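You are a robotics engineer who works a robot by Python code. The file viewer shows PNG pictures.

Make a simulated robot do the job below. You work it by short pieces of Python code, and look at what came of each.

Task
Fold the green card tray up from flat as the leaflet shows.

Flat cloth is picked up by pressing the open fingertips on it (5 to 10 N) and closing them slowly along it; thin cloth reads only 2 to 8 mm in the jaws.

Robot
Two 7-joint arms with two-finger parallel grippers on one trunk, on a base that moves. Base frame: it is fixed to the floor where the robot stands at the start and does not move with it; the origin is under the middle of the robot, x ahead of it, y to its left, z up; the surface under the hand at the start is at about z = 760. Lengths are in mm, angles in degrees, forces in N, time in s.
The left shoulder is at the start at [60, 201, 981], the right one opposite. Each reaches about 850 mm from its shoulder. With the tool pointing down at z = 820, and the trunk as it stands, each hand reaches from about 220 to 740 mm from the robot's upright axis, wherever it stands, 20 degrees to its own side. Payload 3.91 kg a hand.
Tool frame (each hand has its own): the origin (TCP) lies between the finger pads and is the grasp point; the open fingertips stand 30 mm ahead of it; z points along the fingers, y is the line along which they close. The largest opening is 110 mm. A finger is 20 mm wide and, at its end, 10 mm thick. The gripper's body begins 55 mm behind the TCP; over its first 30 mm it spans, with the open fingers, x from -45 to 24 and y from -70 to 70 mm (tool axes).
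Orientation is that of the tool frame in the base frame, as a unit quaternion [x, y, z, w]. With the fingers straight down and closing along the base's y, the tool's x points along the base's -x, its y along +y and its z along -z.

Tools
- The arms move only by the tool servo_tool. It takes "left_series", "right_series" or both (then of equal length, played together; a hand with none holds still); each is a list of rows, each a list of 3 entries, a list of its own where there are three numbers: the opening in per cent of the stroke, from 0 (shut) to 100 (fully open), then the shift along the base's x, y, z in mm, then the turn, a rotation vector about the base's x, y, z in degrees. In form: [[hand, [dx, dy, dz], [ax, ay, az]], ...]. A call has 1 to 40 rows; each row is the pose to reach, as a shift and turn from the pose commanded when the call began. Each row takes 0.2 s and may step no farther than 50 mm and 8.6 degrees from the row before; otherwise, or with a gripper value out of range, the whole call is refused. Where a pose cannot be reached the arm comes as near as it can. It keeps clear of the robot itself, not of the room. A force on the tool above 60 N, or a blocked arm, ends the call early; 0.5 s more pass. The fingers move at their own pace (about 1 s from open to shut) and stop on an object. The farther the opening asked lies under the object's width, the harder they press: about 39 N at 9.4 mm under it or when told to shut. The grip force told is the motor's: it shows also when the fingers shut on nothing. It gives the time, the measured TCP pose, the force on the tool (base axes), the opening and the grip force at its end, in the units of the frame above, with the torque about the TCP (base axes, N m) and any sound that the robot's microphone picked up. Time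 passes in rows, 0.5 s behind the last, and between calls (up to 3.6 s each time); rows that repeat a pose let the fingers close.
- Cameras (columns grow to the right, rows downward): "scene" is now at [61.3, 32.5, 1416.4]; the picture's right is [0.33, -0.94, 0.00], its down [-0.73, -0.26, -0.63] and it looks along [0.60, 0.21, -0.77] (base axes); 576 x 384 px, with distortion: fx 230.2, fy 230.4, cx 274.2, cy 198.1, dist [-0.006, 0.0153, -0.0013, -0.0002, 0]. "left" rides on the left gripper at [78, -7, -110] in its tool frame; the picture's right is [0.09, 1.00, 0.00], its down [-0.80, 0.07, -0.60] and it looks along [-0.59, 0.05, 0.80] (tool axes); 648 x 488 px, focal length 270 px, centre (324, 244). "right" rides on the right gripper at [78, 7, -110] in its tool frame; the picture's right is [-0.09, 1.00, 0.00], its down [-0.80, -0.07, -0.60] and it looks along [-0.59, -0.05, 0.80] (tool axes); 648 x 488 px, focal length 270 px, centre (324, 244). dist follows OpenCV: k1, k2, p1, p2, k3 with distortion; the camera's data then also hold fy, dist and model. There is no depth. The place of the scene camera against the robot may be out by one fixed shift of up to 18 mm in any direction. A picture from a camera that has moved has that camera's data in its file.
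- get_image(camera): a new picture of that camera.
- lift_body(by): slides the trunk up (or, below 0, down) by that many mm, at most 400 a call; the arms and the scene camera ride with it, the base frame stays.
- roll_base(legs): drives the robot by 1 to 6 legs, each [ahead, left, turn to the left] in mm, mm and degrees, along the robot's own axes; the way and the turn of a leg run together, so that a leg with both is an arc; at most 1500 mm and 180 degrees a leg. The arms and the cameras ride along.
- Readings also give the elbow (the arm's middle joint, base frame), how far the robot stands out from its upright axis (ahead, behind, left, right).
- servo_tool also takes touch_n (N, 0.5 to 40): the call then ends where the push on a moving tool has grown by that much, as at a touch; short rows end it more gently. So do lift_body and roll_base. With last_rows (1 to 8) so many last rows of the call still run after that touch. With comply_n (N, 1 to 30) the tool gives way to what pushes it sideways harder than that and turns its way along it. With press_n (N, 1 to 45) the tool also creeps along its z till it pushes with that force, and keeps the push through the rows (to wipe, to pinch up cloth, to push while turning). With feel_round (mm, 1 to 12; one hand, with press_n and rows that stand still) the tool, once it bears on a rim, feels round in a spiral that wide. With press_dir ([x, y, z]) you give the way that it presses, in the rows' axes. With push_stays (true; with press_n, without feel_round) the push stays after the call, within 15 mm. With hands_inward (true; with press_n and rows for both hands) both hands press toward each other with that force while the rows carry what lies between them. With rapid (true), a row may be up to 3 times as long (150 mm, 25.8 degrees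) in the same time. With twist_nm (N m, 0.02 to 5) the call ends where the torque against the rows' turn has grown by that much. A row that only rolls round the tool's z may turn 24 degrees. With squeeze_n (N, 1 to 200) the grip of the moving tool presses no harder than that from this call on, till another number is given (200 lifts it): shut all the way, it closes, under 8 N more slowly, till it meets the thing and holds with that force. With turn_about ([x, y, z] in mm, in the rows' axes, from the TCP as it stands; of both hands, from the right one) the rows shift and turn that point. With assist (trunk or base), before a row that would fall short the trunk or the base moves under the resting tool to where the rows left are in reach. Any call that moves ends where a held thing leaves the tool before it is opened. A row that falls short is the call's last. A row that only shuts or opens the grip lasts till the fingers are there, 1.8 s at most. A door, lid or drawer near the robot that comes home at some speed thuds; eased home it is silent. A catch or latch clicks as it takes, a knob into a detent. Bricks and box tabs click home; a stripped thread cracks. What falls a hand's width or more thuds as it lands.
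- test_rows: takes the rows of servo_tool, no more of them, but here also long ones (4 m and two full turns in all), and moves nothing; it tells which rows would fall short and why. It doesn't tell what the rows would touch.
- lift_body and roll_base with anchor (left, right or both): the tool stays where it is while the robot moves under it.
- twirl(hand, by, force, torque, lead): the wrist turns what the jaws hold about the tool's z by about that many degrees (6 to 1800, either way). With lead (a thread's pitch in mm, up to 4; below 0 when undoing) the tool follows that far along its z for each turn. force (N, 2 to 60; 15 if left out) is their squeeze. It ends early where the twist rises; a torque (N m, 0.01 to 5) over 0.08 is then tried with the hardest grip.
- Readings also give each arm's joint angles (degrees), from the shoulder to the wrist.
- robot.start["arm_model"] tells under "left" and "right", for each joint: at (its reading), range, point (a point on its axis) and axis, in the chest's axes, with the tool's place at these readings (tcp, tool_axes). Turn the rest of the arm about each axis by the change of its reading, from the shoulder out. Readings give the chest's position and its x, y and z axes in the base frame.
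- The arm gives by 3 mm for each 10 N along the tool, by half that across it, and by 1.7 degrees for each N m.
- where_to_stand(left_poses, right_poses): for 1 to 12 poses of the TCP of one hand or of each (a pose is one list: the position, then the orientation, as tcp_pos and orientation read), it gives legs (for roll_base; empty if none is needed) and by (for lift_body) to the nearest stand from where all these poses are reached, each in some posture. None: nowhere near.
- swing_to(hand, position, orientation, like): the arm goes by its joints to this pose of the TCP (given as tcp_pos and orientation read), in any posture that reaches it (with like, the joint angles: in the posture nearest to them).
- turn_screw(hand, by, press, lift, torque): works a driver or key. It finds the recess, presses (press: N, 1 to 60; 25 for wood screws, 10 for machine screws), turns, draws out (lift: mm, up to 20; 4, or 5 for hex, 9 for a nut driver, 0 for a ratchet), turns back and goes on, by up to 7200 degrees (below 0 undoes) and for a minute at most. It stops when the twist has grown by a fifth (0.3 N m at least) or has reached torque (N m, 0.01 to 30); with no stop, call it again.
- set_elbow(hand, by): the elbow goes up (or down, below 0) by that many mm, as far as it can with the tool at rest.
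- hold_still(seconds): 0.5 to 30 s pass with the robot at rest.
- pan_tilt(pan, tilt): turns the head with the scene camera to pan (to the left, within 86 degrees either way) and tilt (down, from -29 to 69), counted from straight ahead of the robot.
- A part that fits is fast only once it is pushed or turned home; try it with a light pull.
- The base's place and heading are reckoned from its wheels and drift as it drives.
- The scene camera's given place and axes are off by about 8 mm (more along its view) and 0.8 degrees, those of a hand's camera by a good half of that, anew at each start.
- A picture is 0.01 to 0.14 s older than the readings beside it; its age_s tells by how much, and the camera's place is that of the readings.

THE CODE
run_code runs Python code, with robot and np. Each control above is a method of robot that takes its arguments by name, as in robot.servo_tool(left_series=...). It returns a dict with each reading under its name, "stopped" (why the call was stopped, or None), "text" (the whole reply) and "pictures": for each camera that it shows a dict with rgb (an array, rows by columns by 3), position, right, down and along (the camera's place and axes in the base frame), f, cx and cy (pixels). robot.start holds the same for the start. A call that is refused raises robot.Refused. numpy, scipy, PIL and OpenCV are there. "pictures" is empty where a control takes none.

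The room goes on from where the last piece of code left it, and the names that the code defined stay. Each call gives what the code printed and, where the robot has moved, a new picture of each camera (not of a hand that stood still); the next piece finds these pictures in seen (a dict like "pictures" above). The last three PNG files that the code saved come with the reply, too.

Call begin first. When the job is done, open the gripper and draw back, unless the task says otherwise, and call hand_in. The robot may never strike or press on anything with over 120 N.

Request:
begin()

```text
The code runs in /workdir/runs/start0.
t: 0.0
left_tcp_pos: [415.9, 355.8, 1007.6]
left_orientation: [0.0, 1.0, 0.0, -0.001]
left_ft_force: [0.0, 0.5, -0.4]
left_moment: [-0.01, 0.02, 0.01]
left_opening: 109.8
left_grip_force: 0.0
left_joint angles: [7.7, 9.2, -2.9, 92.1, -19.9, 75.7, -6.1]
left_elbow: [115.2, 323.2, 1290.8]
right_tcp_pos: [445.6, -7.4, 1090.0]
right_orientation: [0.001, 1.0, 0.0, -0.001]
right_ft_force: [-0.2, -1.2, 0.2]
right_moment: [0.0, 0.01, 0.02]
right_opening: 110.2
right_grip_force: 0.0
right_joint angles: [-45.3, 31.4, -13.8, 70.2, -9.6, 90.1, 33.7]
right_elbow: [184.2, -185.5, 1296.0]
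trunk travel left (down, up): [-425.0, 165.0]
robot x, y, heading: [-0.6, 2.1, 0.2]
stands out: [497.0, 287.0, 426.0, 298.0]
chest position: [0.8, 0.7, 980.9]
chest axes: [[1.0, 0.0, -0.0016], [0.0, 1.0, -0.0008], [0.0016, 0.0008, 1.0]]
head pan, tilt: [19.4, 50.7]
at 0 s; pictures: scene, right, left
```

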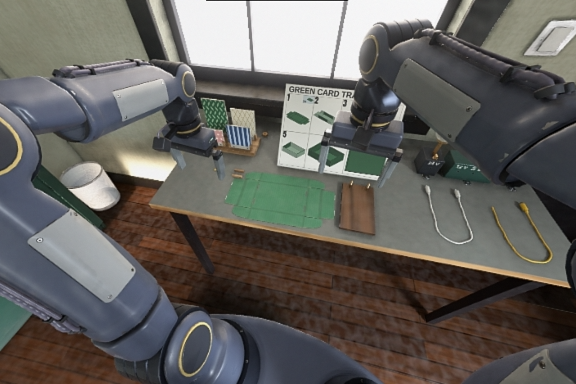

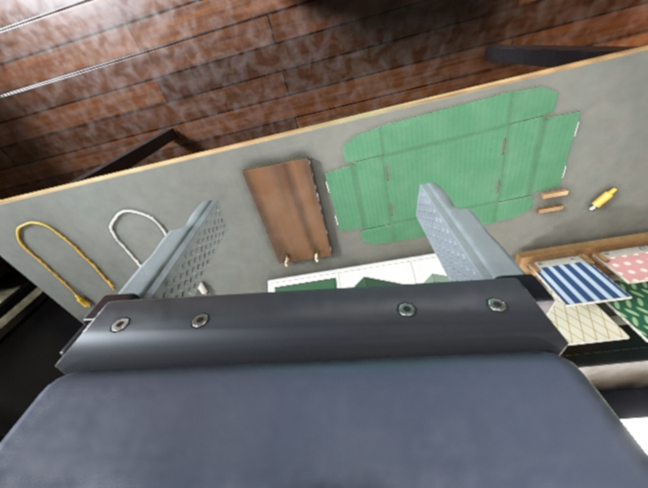

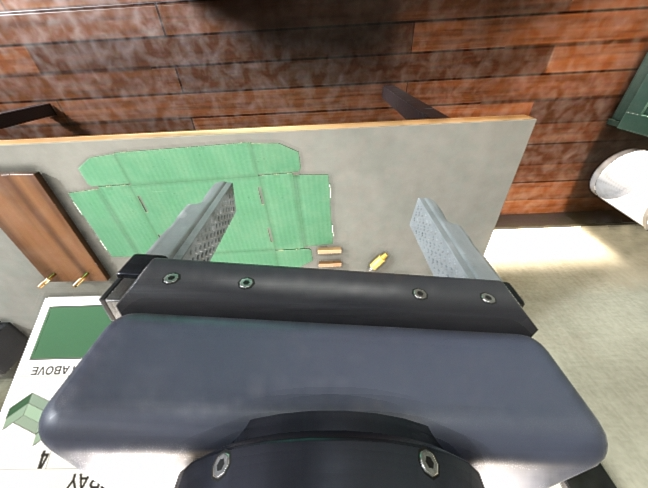

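```python
from PIL import Image
import cv2
print(robot.start.keys())
for k,v in robot.start['pictures'].items():
    print(k,{a:(b if a!='rgb' else b.shape) for a,b in v.items()})
print(robot.start['arm_model'])
def save(img,name,scale=1,crop=None,rot=False):
    a=img if not isinstance(img,dict) else img['rgb']
    a=np.asarray(a)
    if crop is not None:
        x0,y0,x1,y1=crop; a=a[y0:y1,x0:x1]
    if rot: a=a[::-1,::-1]
    im=Image.fromarray(np.ascontiguousarray(a).astype(np.uint8))
    im=im.resize((int(im.width*scale),int(im.height*scale)),Image.BICUBIC)
    im.save(name)
P=robot.start['pictures']
save(P['scene'],'a.png',4,(180,70,440,260))
```

```text
dict_keys(['stopped', 'text', 't', 'left_tcp_pos', 'left_orientation', 'left_ft_force', 'left_moment', 'left_opening', 'left_grip_force', 'left_joint angles', 'left_elbow', 'right_tcp_pos', 'right_orientation', 'right_ft_force', 'right_moment', 'right_opening', 'right_grip_force', 'right_joint angles', 'right_elbow', 'trunk travel left (down, up)', 'robot x, y, heading', 'stands out', 'chest position', 'chest axes', 'head pan, tilt', 'pictures', 'arm_model'])
scene {'position': array([  61.3,   32.5, 1416.4]), 'right': array([ 3.320e-01, -9.433e-01,  2.000e-04]), 'down': array([-0.7308, -0.2573, -0.6322]), 'along': array([ 0.5964,  0.2097, -0.7748]), 'f': 230.2, 'cx': 274.2, 'cy': 198.1, 'fy': 230.4, 'dist': array([-0.006 ,  0.0153, -0.0013, -0.0002,  0.    ]), 'model': 'radial', 'age_s': 0.022, 'rgb': (384, 576, 3)}
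right {'position': array([ 367.8,   -1.7, 1200.2]), 'right': array([ 8.810e-02,  9.961e-01, -4.000e-04]), 'down': array([ 0.8021, -0.0708,  0.5929]), 'along': array([ 0.5906, -0.0525, -0.8053]), 'f': 269.8, 'cx': 324.0, 'cy': 244.0, 'age_s': 0.02, 'rgb': (488, 648, 3)}
left {'position': array([ 338.5,  349.2, 1117.7]), 'right': array([-0.0889,  0.996 , -0.0017]), 'down': array([0.8022, 0.0726, 0.5927]), 'along': array([ 0.5904,  0.0514, -0.8054]), 'f': 269.8, 'cx': 324.0, 'cy': 244.0, 'age_s': 0.02, 'rgb': (488, 648, 3)}
{'left': {'at': [7.74, 9.23, -2.88, 92.1, -19.87, 75.68, -6.12], 'range': [[-129.0, 129.0], [-84.0, 118.0], [-147.0, 147.0], [2.0, 152.0], [-164.0, 164.0], [-115.0, 115.0], [-172.0, 172.0]], 'point': [[58.7, 145.5, -150.7], [58.4, 200.6, 0.5], [74.4, 236.9, 93.8], [111.7, 321.6, 311.6], [207.9, 331.9, 287.1], [412.4, 353.9, 235.1], [412.6, 354.0, 165.1]], 'axis': [[-0.0015, 0.3421, 0.9397], [-0.1341, 0.9311, -0.3392], [-0.1575, -0.358, -0.9204], [-0.1832, 0.9264, -0.329], [-0.964, -0.1035, 0.2451], [-0.1066, 0.9943, 0.0006], [-0.0023, -0.0009, 1.0]], 'slides': [False, False, False, False, False, False, False], 'tcp': [412.9, 354.1, 30.1], 'tool_axes': [[-1.0, 0.0, -0.0023], [0.0, 1.0, 0.0009], [0.0023, 0.0009, -1.0]]}, 'right': {'at': [-45.31, 31.43, -13.81, 70.23, -9.62, 90.11, 33.68], 'range': [[-129.0, 129.0], [-84.0, 118.0], [-147.0, 147.0], [2.0, 152.0], [-164.0, 164.0], [-115.0, 115.0], [-172.0, 172.0]], 'point': [[58.7, -146.9, -151.0], [58.4, -202.2, 0.2], [95.5, -196.7, 94.4], [181.9, -183.7, 314.3], [264.9, -128.3, 314.7], [441.5, -10.7, 315.6], [441.6, -10.6, 245.6]], 'axis': [[0.0015, 0.3437, -0.9391], [-0.7113, 0.6605, 0.2406], [0.3652, 0.0548, 0.9293], [-0.5474, 0.8201, 0.1667], [0.8321, 0.5546, 0.0043], [-0.5546, 0.8321, -0.0004], [0.0022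, 0.001, -1.0]], 'slides': [False, False, False, False, False, False, False], 'tcp': [441.9, -10.5, 110.6], 'tool_axes': [[-1.0, 0.0, -0.0022], [-0.0001, 1.0, 0.001], [0.0022, 0.001, -1.0]]}}
at 0 s; pictures: a.png
```

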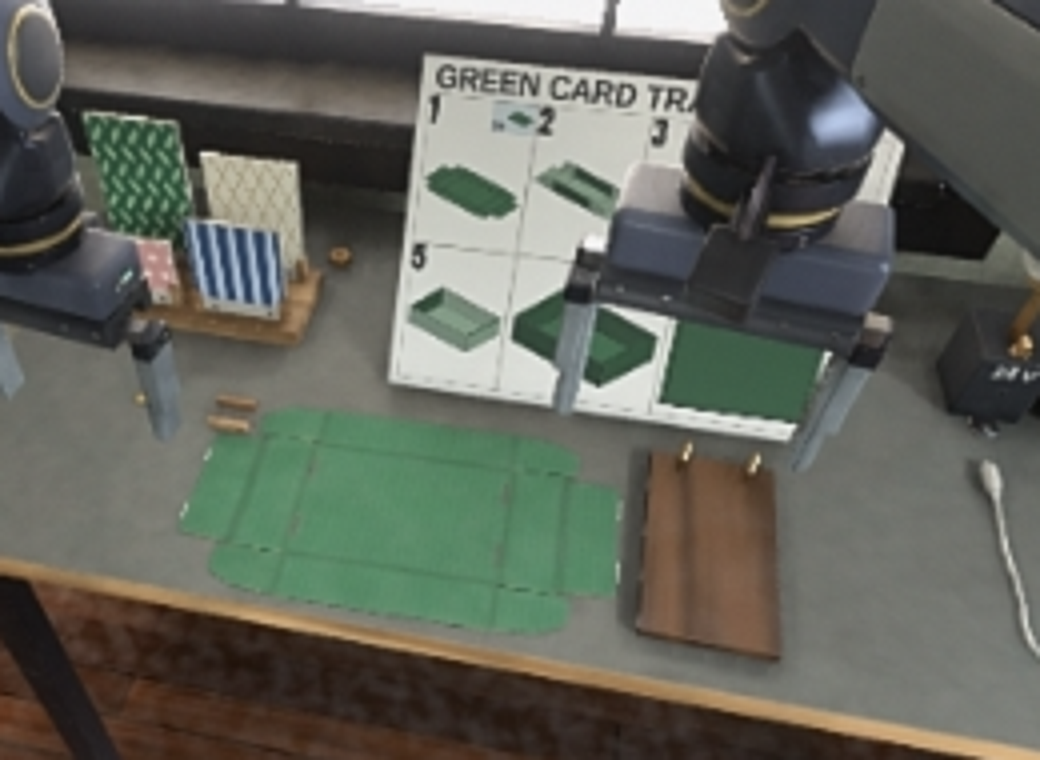

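```python
from scipy.spatial.transform import Rotation as R
import time
np.set_printoptions(precision=1,suppress=True,linewidth=160)
def ray(c,u,v):
    if 'dist' in c:
        K=np.array([[c['f'],0,c['cx']],[0,c.get('fy',c['f']),c['cy']],[0,0,1]])
        x,y=cv2.undistortPoints(np.array([[[u,v]]],float),K,np.array(c['dist'],float))[0,0]
    else:
        x=(u-c['cx'])/c['f']; y=(v-c['cy'])/c['f']
    d=np.array(c['along'])+x*np.array(c['right'])+y*np.array(c['down'])
    return np.array(c['position'],float),d/np.linalg.norm(d)
def onz(c,u,v,z=760):
    o,d=ray(c,u,v); return o+d*(z-o[2])/d[2]
def proj(c,p):
    p=np.atleast_2d(np.array(p,float))-np.array(c['position'])
    X=np.stack([p@np.array(c['right']),p@np.array(c['down']),p@np.array(c['along'])],1)
    x=X[:,0]/X[:,2]; y=X[:,1]/X[:,2]
    if 'dist' in c:
        k1,k2,p1,p2,k3=c['dist']; r2=x*x+y*y; k=1+k1*r2+k2*r2*r2+k3*r2**3
        x,y=x*k+2*p1*x*y+p2*(r2+2*x*x), y*k+p1*(r2+2*y*y)+2*p2*x*y
    return np.stack([c['cx']+c['f']*x,c['cy']+c.get('fy',c['f'])*y],1)
def tri(obs):
    A=np.zeros((3,3));b=np.zeros(3)
    for c,u,v in obs:
        o,d=ray(c,u,v); M=np.eye(3)-np.outer(d,d); A+=M;b+=M@o
    p=np.linalg.solve(A,b)
    return p,[float(np.linalg.norm(np.cross(p-ray(c,u,v)[0],ray(c,u,v)[1]))) for c,u,v in obs]
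def topview(c,name,x0=330,x1=730,y0=-150,y1=450,z=760,s=2,grid=50,pts=None):
    # image: up=+x, left=+y
    xs=np.arange(x1,x0,-1/s); ys=np.arange(y1,y0,-1/s)
    X,Y=np.meshgrid(xs,ys,indexing='ij')
    uv=proj(c,np.stack([X.ravel(),Y.ravel(),np.full(X.size,z)],1)).astype(np.float32)
    im=cv2.remap(np.ascontiguousarray(c['rgb']).astype(np.uint8),uv[:,0].reshape(X.shape),uv[:,1].reshape(X.shape),cv2.INTER_CUBIC)
    if grid:
        for x in np.arange(np.ceil(x0/grid)*grid,x1,grid):
            r=int((x1-x)*s); cv2.putText(im,str(int(x)),(2,r),0,0.4,(255,255,0),1)
            for y in np.arange(np.ceil(y0/grid)*grid,y1,grid):
                cv2.drawMarker(im,(int((y1-y)*s),r),(255,255,0),cv2.MARKER_CROSS,5,1)
        for y in np.arange(np.ceil(y0/grid)*grid,y1,grid):
            cv2.putText(im,str(int(y)),(int((y1-y)*s),12),0,0.4,(255,255,0),1)
    if pts is not None:
        for p in pts: cv2.circle(im,(int((y1-p[1])*s),int((x1-p[0])*s)),3,(255,0,0),1)
    if name: Image.fromarray(im).save(name)
    return im
topview(P['scene'],'a.png');topview(P['right'],'b.png');topview(P['left'],'c.png')
for uv in [(277,165),(378,180),(286,84)]: print(onz(P['scene'],*uv))
```

```text
[738.2 258.2 760. ]
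[ 788.5 -144.7  760. ]
[1445.9  442.4  760. ]
at 0 s; pictures: a.png, b.png, c.png
```

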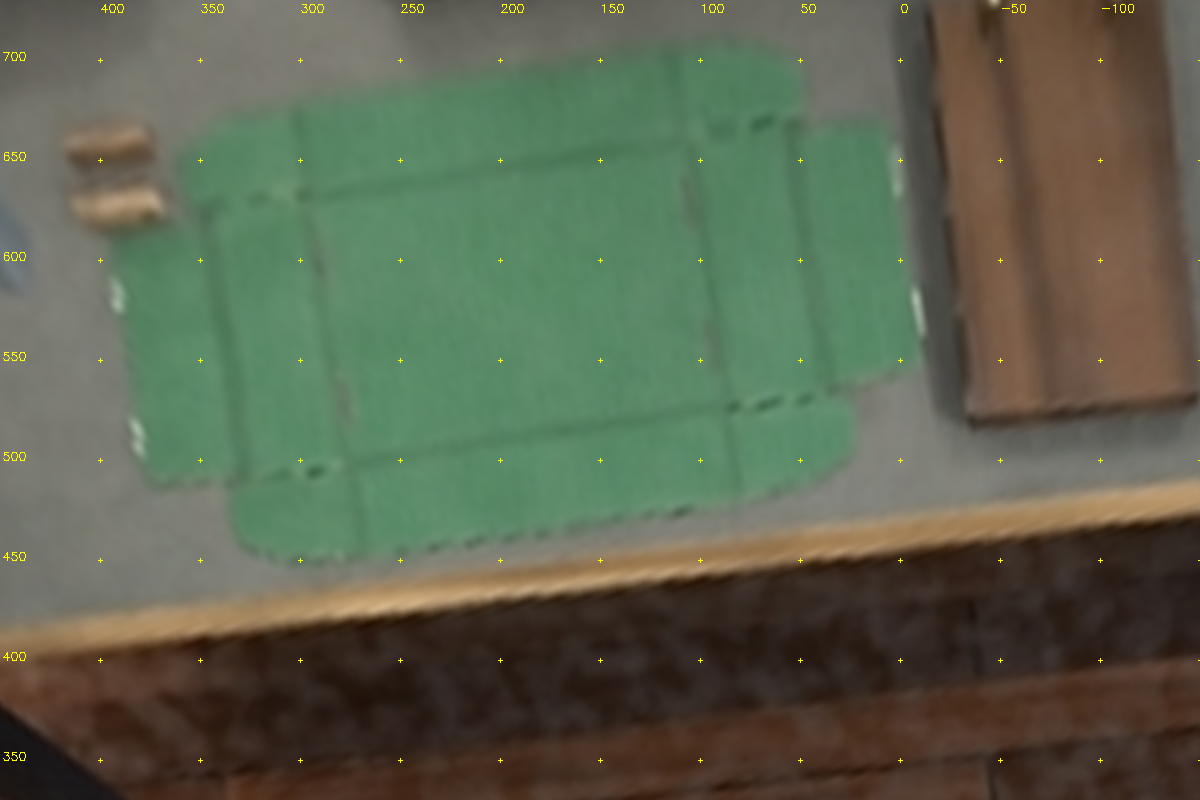

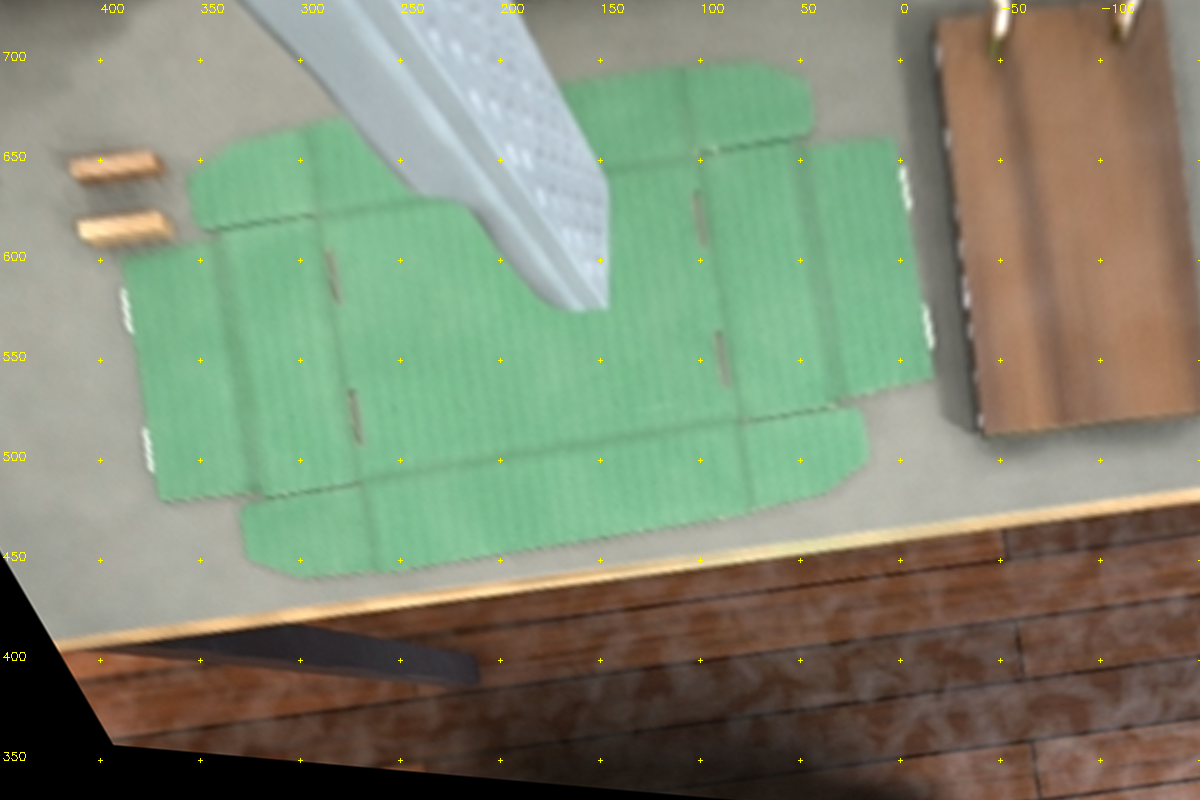

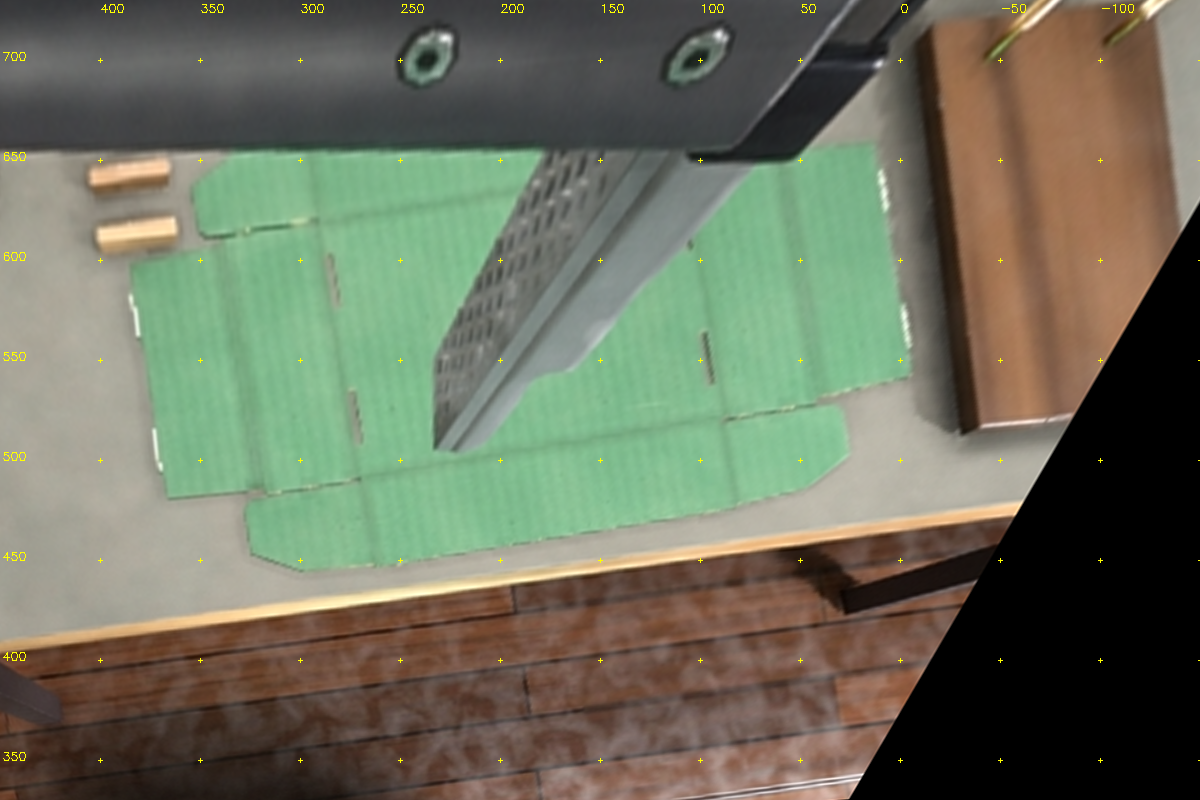

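```python
S=dict(robot.start)
CMD={h:[np.array(S[h+'_tcp_pos'],float),R.from_quat(S[h+'_orientation']),100.0] for h in('left','right')}
DOWN=R.from_quat([0,1,0,0])
def upd(r):
    global S
    S.update({k:v for k,v in r.items() if k!='pictures'}); return r
def sync(h):
    CMD[h][0]=np.array(S[h+'_tcp_pos'],float); CMD[h][1]=R.from_quat(S[h+'_orientation'])
def rep(r=None):
    r=r or S
    s=f"t={r.get('t')} stop={r.get('stopped')}"
    for h in('left','right'):
        if h+'_tcp_pos' in r:
            s+=f"\n  {h}: {r[h+'_tcp_pos']} q={r[h+'_orientation']} F={r[h+'_ft_force']} M={r[h+'_moment']} op={r[h+'_opening']} g={r[h+'_grip_force']}"
    for k in r:
        if 'sound' in k or 'heard' in k: s+=f"\n  {k}: {r[k]}"
    print(s)
def interp(h,wps,step=25,astep=6):
    p,q,g=CMD[h]; out=[]
    for w in wps:
        p1=p if w[0] is None else np.array(w[0],float); q1=q if len(w)<2 or w[1] is None else w[1]; g1=g if len(w)<3 or w[2] is None else w[2]
        rv=(q1*q.inv()).as_rotvec()
        n=max(1,int(np.ceil(np.linalg.norm(p1-p)/step-1e-6)),int(np.ceil(np.degrees(np.linalg.norm(rv))/astep-1e-6)))
        for i in range(1,n+1): out.append((p+(p1-p)*i/n,R.from_rotvec(rv*i/n)*q,g1))
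        p,q,g=p1,q1,g1
    return out
def torows(h,poses):
    p0,q0,_=CMD[h]
    return [[float(g),[float(x) for x in p-p0],[float(x) for x in np.degrees((q*q0.inv()).as_rotvec())]] for p,q,g in poses]
def play(left=None,right=None,quiet=False,**kw):
    L={'left':left,'right':right}; L={h:list(v) for h,v in L.items() if v}
    n=max(len(v) for v in L.values())
    for h in L: L[h]+= [L[h][-1]]*(n-len(L[h]))
    for i in range(0,n,40):
        a={h+'_series':torows(h,v[i:i+40]) for h,v in L.items()}
        r=upd(robot.servo_tool(**a,**kw))
        if r['stopped']:
            for h,v in L.items(): sync(h); CMD[h][2]=v[i:i+40][-1][2]
            break
        for h,v in L.items(): CMD[h]=list(v[i:i+40][-1])
    if not quiet or r['stopped']: rep(r)
    return r
def go(h,*wps,step=30,astep=7,**kw):
    return play(**{h:interp(h,wps,step,astep)},**kw)
def rot(ax,a): return R.from_euler(ax,a,degrees=True)
q=rot('z',7)*rot('y',-45)*DOWN
print(robot.test_rows(right_series=torows('right',[(np.array([610,30,1080.]),q,100)]))['text'])
r=go('right',([610,30,1080],q))
print(r['text'])
save(r['pictures']['right'],'a.png',2,rot=True)
```

```text
every row is in reach
t=2.6 stop=None
  left: [416.8, 356.3, 1008.3] q=[0.0, 1.0, -0.001, -0.001] F=[0.0, 0.2, -0.2] M=[0.0, 0.01, 0.0] op=109.8 g=0.1
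  right: [609.3, 28.3, 1079.8] q=[-0.06, 0.922, 0.024, 0.381] F=[0.9, 0.4, 0.9] M=[-0.01, 0.01, -0.02] op=110.2 g=0.0
t: 2.6
left_tcp_pos: [416.8, 356.3, 1008.3]
left_orientation: [0.0, 1.0, -0.001, -0.001]
left_ft_force: [0.0, 0.2, -0.2]
left_moment: [0.0, 0.01, 0.0]
left_opening: 109.8
left_grip_force: 0.1
left_joint angles: [7.8, 9.3, -2.9, 92.0, -19.8, 75.8, -6.2]
left_elbow: [115.2, 323.2, 1290.8]
right_tcp_pos: [609.3, 28.3, 1079.8]
right_orientation: [-0.06, 0.922, 0.024, 0.381]
right_ft_force: [0.9, 0.4, 0.9]
right_moment: [-0.01, 0.01, -0.02]
right_opening: 110.2
right_grip_force: 0.0
right_joint angles: [-47.7, 37.9, -20.9, 74.8, -31.3, 40.0, 38.3]
right_elbow: [200.2, -149.4, 1284.0]
right joints allow a turn about the tool's z of: [190.0, -230.0]
trunk travel left (down, up): [-425.0, 165.0]
robot x, y, heading: [-0.6, 2.1, 0.2]
stands out: [644.0, 287.0, 426.0, 298.0]
chest position: [0.9, 0.8, 980.9]
chest axes: [[1.0, 0.0, -0.0017], [0.0, 1.0, -0.0009], [0.0017, 0.0009, 1.0]]
head pan, tilt: [19.4, 50.7]
Traceback (most recent call last):
  File "code3", line 51, in <module>
    save(r['pictures']['right'],'a.png',2,rot=True)
         ~~~~~~~~~~~~~^^^^^^^^^
KeyError: 'right'
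at 3 s; pictures: scene, right
```

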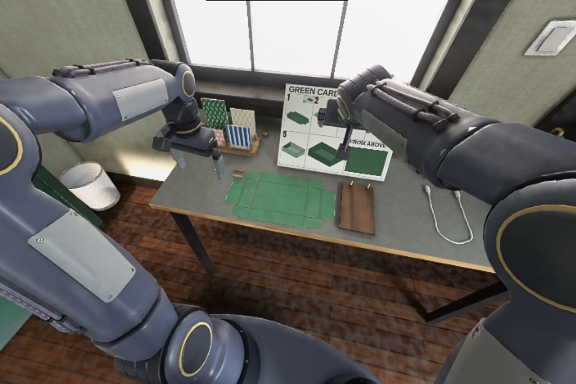

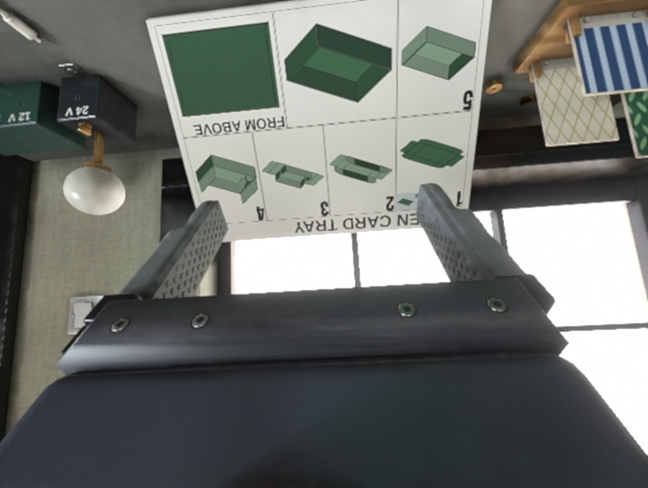

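```python
def pic(cam):
    r=upd(robot.get_image(camera=cam)); return r['pictures'][cam]
c1=seen['right']
q=rot('z',7)*rot('y',-50)*DOWN
r=go('right',([700,50,1075],q))
c2=pic('right')
save(c2,'a.png',3,(60,0,600,280),rot=True)
save(c1,'b.png',4,(140,0,500,250),rot=True)
```

```text
t=4.1 stop=None
  left: [415.3, 355.5, 1007.6] q=[0.0, 1.0, -0.001, -0.001] F=[0.6, -0.8, -0.2] M=[0.0, 0.0, -0.01] op=109.8 g=0.2
  right: [699.8, 49.1, 1075.1] q=[-0.058, 0.904, 0.024, 0.423] F=[-0.1, -0.1, 0.0] M=[-0.02, -0.03, 0.0] op=110.2 g=0.2
at 4 s; pictures: scene, right, a.png, b.png
```

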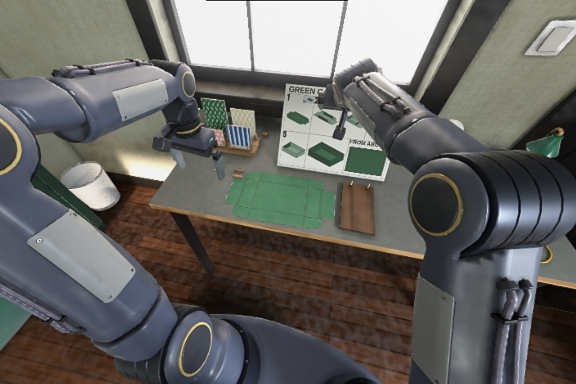

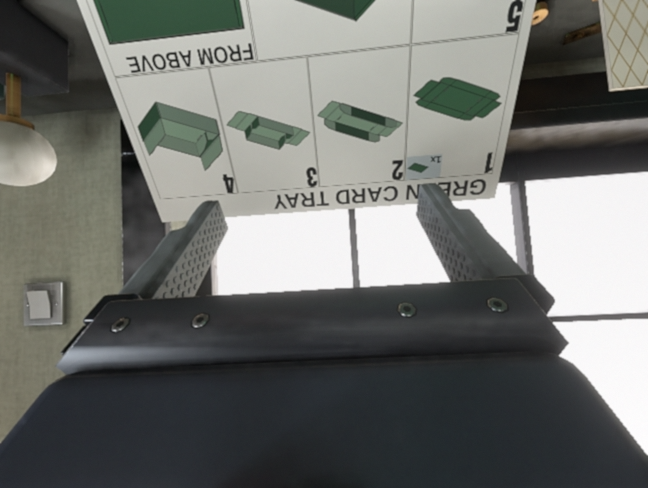

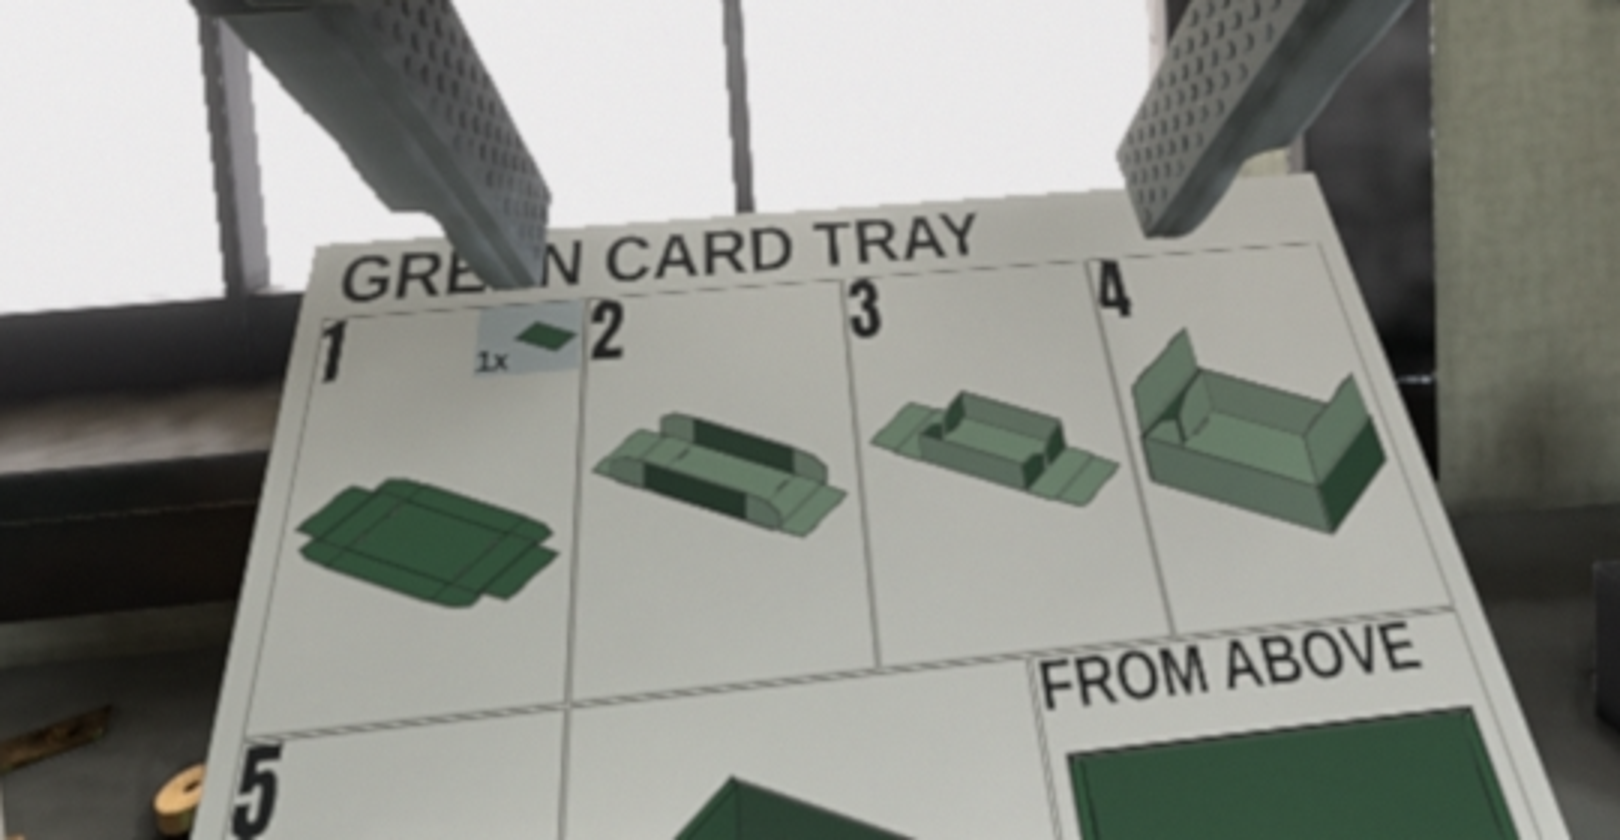

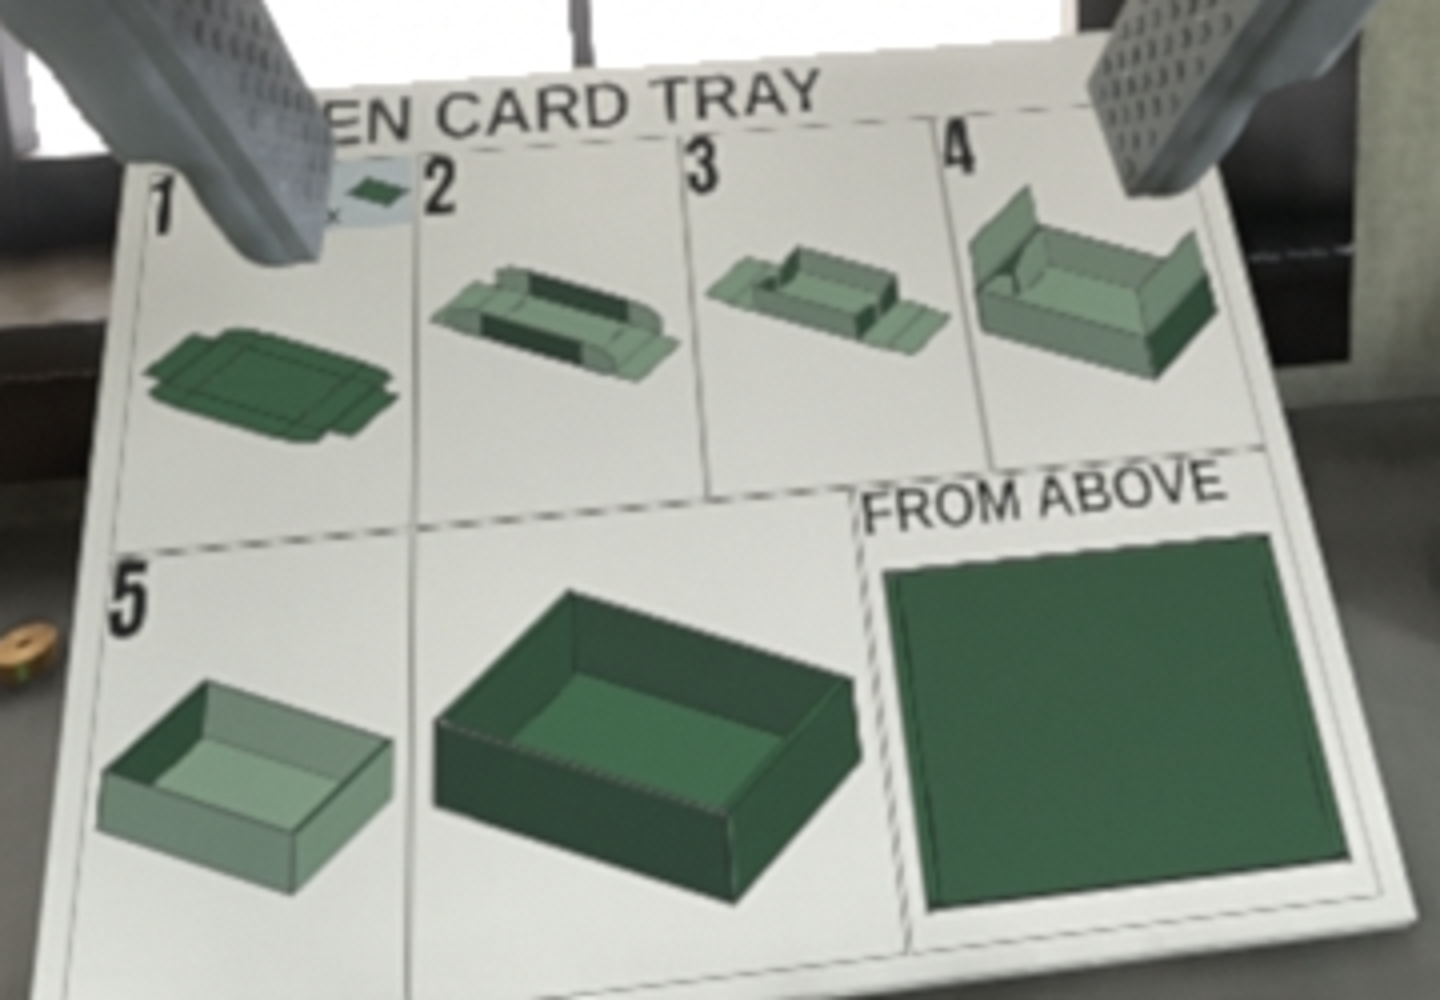

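```python
V=[]
q=rot('z',8)*rot('y',15)*DOWN
r=go('right',([600,60,1080],rot('z',8)*DOWN),([540,100,900],q))
V.append(pic('right'))
topview(V[-1],'a.png',x0=420,x1=720,y0=-60,y1=440,s=3)
r=go('right',([530,40,860],q))
V.append(pic('right'))
save(V[-1],'b.png',2.5,(0,0,648,300),rot=True)
```

```text
t=6.0 stop=None
  left: [415.4, 355.5, 1007.6] q=[0.0, 1.0, -0.001, -0.001] F=[-0.3, -0.7, 0.1] M=[0.01, -0.01, -0.02] op=109.8 g=0.1
  right: [619.2, 56.8, 1079.5] q=[-0.069, 0.993, 0.008, 0.094] F=[-0.5, 0.5, 0.4] M=[-0.01, 0.0, 0.03] op=110.2 g=0.1
t=7.1 stop=None
  left: [415.5, 355.5, 1007.5] q=[0.0, 1.0, -0.001, -0.001] F=[0.7, -0.6, -0.3] M=[-0.01, 0.03, -0.03] op=109.8 g=0.1
  right: [607.6, -2.7, 1040.7] q=[-0.069, 0.993, 0.008, 0.094] F=[-0.4, -0.7, 0.7] M=[-0.03, 0.0, -0.06] op=110.2 g=0.0
at 7 s; pictures: scene, right, a.png, b.png
```

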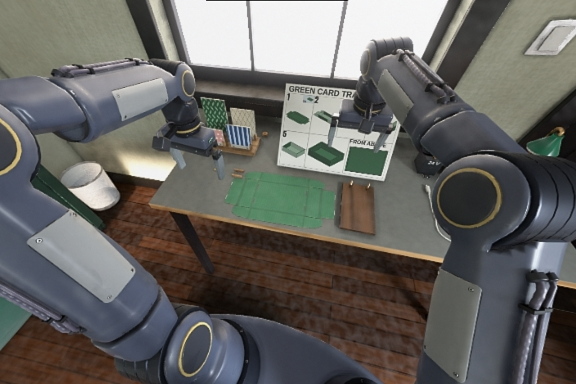

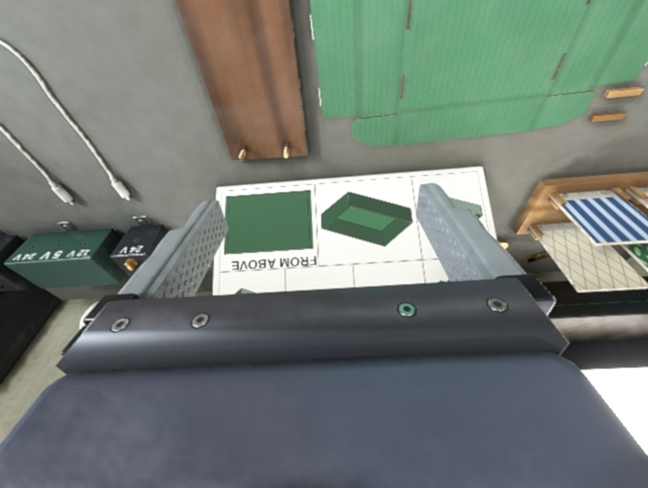

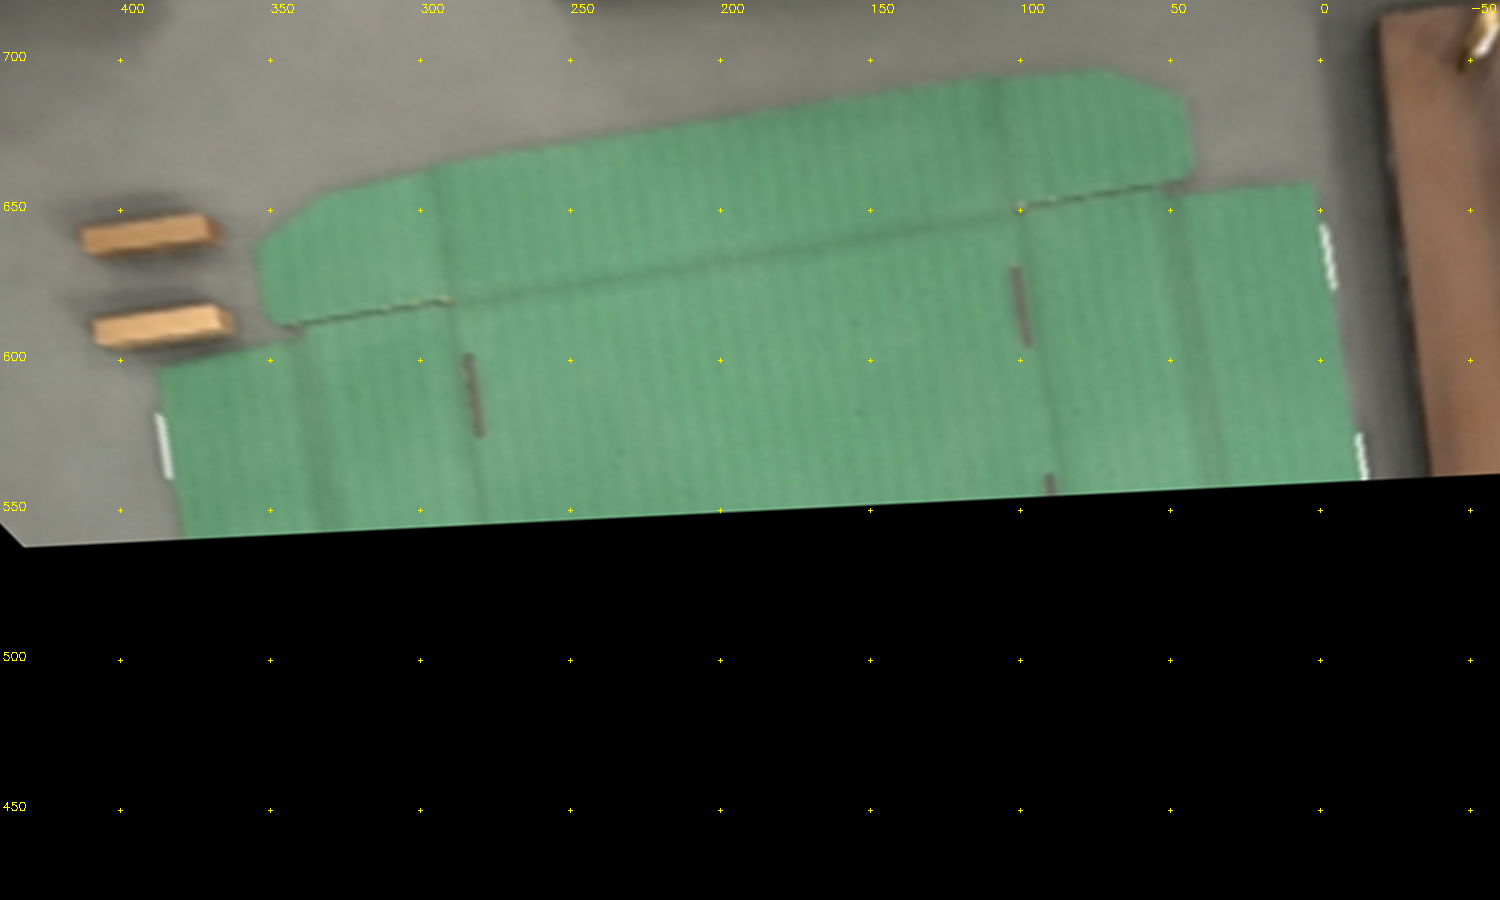

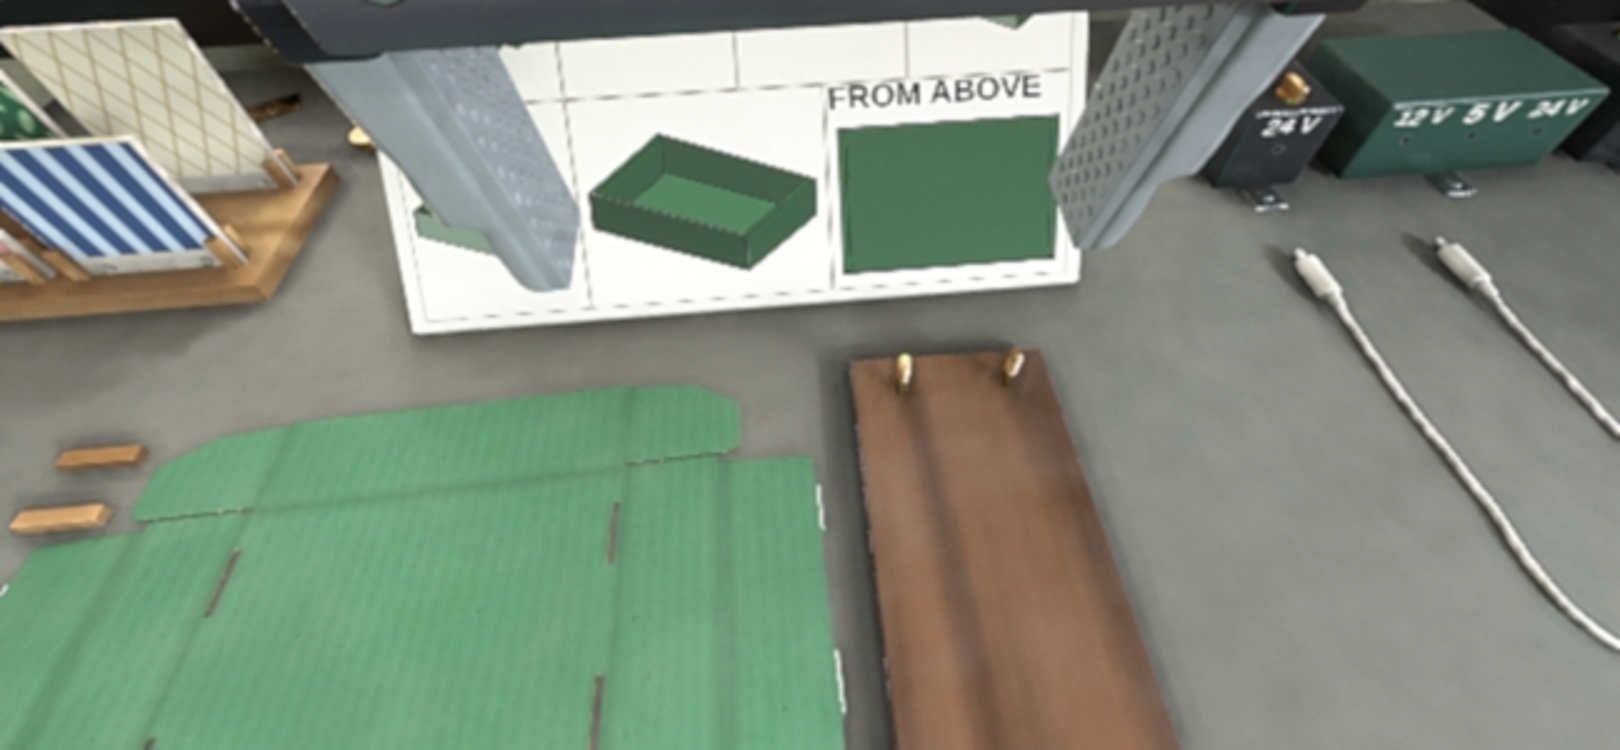

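```python
print(r['text']); print([k for k in r])
```

```text
t: 7.1
left_tcp_pos: [415.5, 355.5, 1007.5]
left_orientation: [0.0, 1.0, -0.001, -0.001]
left_ft_force: [0.7, -0.6, -0.3]
left_moment: [-0.01, 0.03, -0.03]
left_opening: 109.8
left_grip_force: 0.1
left_joint angles: [7.7, 9.1, -2.9, 92.0, -19.8, 76.0, -6.2]
left_elbow: [114.3, 321.2, 1289.4]
right_tcp_pos: [607.6, -2.7, 1040.7]
right_orientation: [-0.069, 0.993, 0.008, 0.094]
right_ft_force: [-0.4, -0.7, 0.7]
right_moment: [-0.03, 0.0, -0.06]
right_opening: 110.2
right_grip_force: 0.0
right_joint angles: [-30.8, 51.5, -7.5, 44.0, -15.4, 83.1, 18.1]
right_elbow: [286.6, -147.5, 1224.4]
right joints allow a turn about the tool's z of: [170.0, -200.0]
trunk travel left (down, up): [-425.0, 165.0]
robot x, y, heading: [-0.6, 2.1, 0.2]
stands out: [643.0, 287.0, 426.0, 296.0]
chest position: [2.5, 0.0, 980.1]
chest axes: [[1.0, 0.0001, -0.002], [-0.0001, 1.0, -0.0009], [0.002, 0.0009, 1.0]]
head pan, tilt: [19.4, 50.7]
['stopped', 'text', 't', 'left_tcp_pos', 'left_orientation', 'left_ft_force', 'left_moment', 'left_opening', 'left_grip_force', 'left_joint angles', 'left_elbow', 'right_tcp_pos', 'right_orientation', 'right_ft_force', 'right_moment', 'right_opening', 'right_grip_force', 'right_joint angles', 'right_elbow', "right joints allow a turn about the tool's z of", 'trunk travel left (down, up)', 'robot x, y, heading', 'stands out', 'chest position', 'chest axes', 'head pan, tilt', 'pictures']
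at 7 s; pictures: none, as the robot has not moved
```

```python
LOG=[]
KNOWN=('t:','left_','right_','trunk travel','robot x','stands out','chest ','head pan','right joints allow','left joints allow')
def extra(r):
    return [l for l in r['text'].split('\n') if not l.startswith(KNOWN)]
def upd(r):
    S.update({k:v for k,v in r.items() if k!='pictures'}); LOG.append(r['text'])
    e=extra(r)
    if e: print('  !!',e)
    return r
def play(left=None,right=None,quiet=False,tol=6,**kw):
    L={'left':left,'right':right}; L={h:list(v) for h,v in L.items() if v}
    n=max(len(v) for v in L.values())
    for h in L: L[h]+= [L[h][-1]]*(n-len(L[h]))
    for i in range(0,n,40):
        a={h+'_series':torows(h,v[i:i+40]) for h,v in L.items()}
        r=upd(robot.servo_tool(**a,**kw))
        if r['stopped']:
            for h,v in L.items(): sync(h); CMD[h][2]=v[i:i+40][-1][2]
            break
        bad=False
        for h,v in L.items():
            CMD[h]=list(v[i:i+40][-1])
            e=np.linalg.norm(CMD[h][0]-np.array(r[h+'_tcp_pos']))
            if e>tol and 'press_n' not in kw:
                print('  !! pose error',h,e); bad=True
        if bad:
            rep(r); raise RuntimeError('pose error')
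    if not quiet or r['stopped']: rep(r)
    return r
def test(left=None,right=None):
    L={'left':left,'right':right}; L={h:list(v) for h,v in L.items() if v}
    n=max(len(v) for v in L.values())
    for h in L: L[h]+= [L[h][-1]]*(n-len(L[h]))
    t=robot.test_rows(**{h+'_series':torows(h,v[:40]) for h,v in L.items()})['text']; print(t); return t
sync('right'); sync('left')
q=rot('z',8)*rot('y',15)*DOWN
w=interp('right',[([540,100,900],q)],30,7)
test(right=w)
```

```text
every row is in reach
at 7 s; pictures: scene
```

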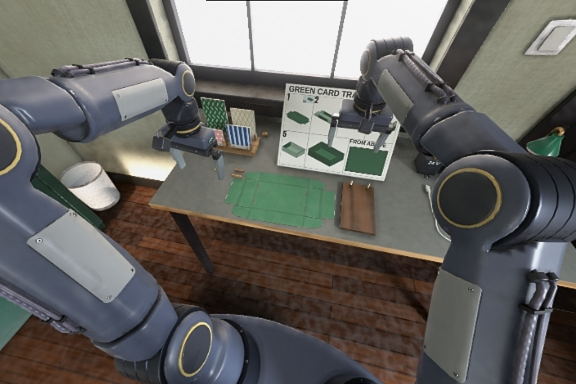

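```python
r=play(right=w)
V.append(pic('right'))
topview(V[-1],'a.png',x0=420,x1=720,y0=-60,y1=440,s=3)
```

```text
t=9.0 stop=None
  left: [415.4, 355.5, 1007.6] q=[0.0, 1.0, -0.001, -0.001] F=[0.3, -0.2, 0.3] M=[-0.02, 0.0, -0.03] op=109.8 g=0.0
  right: [542.9, 98.3, 896.8] q=[-0.067, 0.989, -0.013, -0.131] F=[1.0, 0.0, 0.2] M=[0.04, 0.0, 0.0] op=110.2 g=0.0
  !! ['taken']
at 9 s; pictures: scene, right, a.png
```

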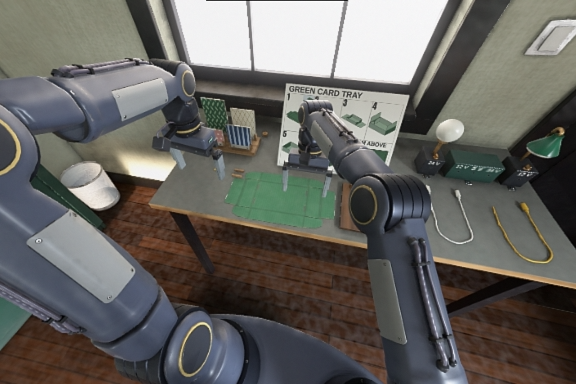

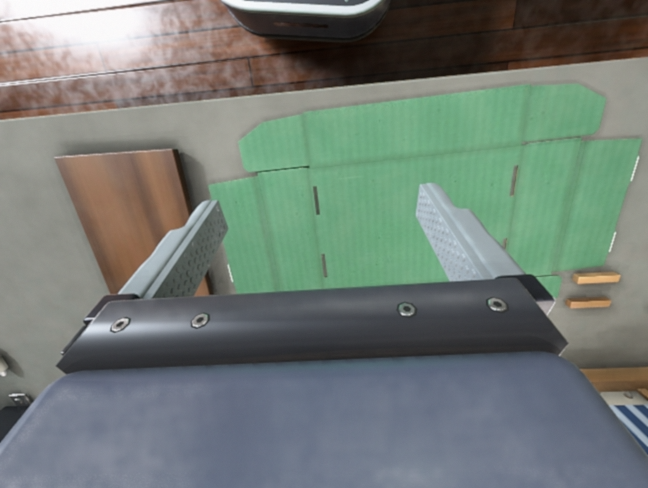

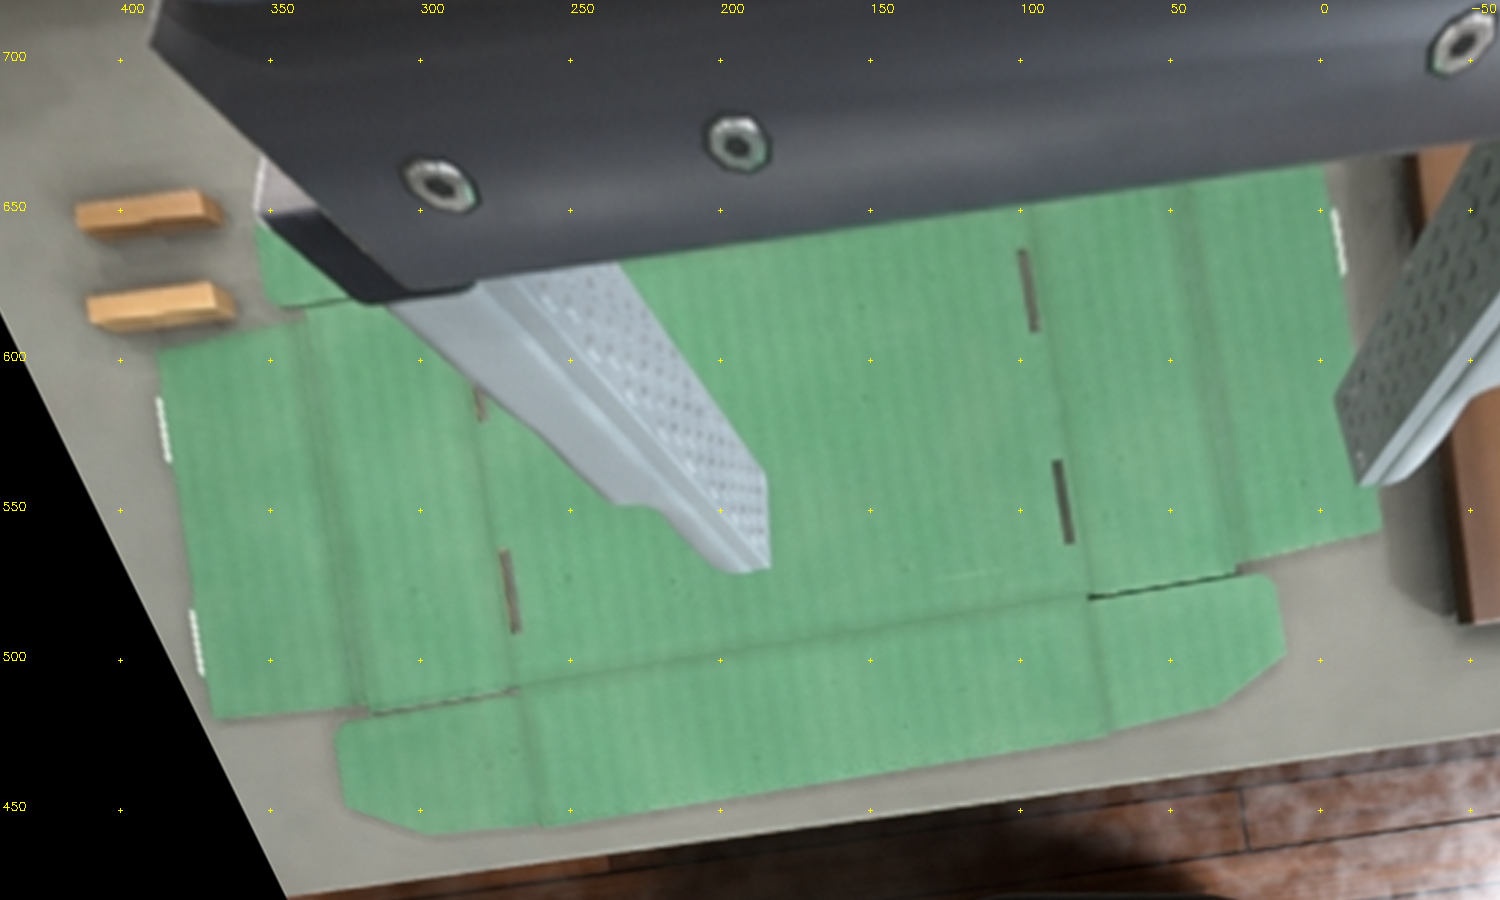

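```python
def pic(cam):
    r=robot.get_image(camera=cam); return r['pictures'][cam]
r=upd(robot.hold_still(seconds=0.5)); rep(r)
q=rot('z',8)*rot('y',-25)*DOWN
r=go('right',([480,70,840],q),step=20,astep=6)
V.append(pic('right'))
save(V[-1],'a.png',2.5,(0,0,648,300),rot=True)
```

```text
t=9.5 stop=None
  left: [415.4, 355.6, 1007.5] q=[0.0, 1.0, -0.001, -0.001] F=[-0.3, 0.2, 0.1] M=[0.01, -0.01, -0.01] op=109.8 g=0.2
  right: [542.4, 98.0, 896.8] q=[-0.067, 0.989, -0.012, -0.131] F=[0.1, -0.4, 1.0] M=[0.01, -0.03, 0.04] op=110.2 g=0.1
t=11.3 stop=None
  left: [415.4, 355.7, 1007.4] q=[0.0, 1.0, -0.001, -0.001] F=[0.3, 0.4, 0.5] M=[-0.02, 0.03, 0.0] op=109.8 g=0.1
  right: [482.6, 68.5, 837.8] q=[-0.066, 0.975, 0.012, 0.214] F=[0.8, 0.9, 0.3] M=[0.0, -0.01, -0.01] op=110.2 g=0.0
at 11 s; pictures: scene, right, a.png
```

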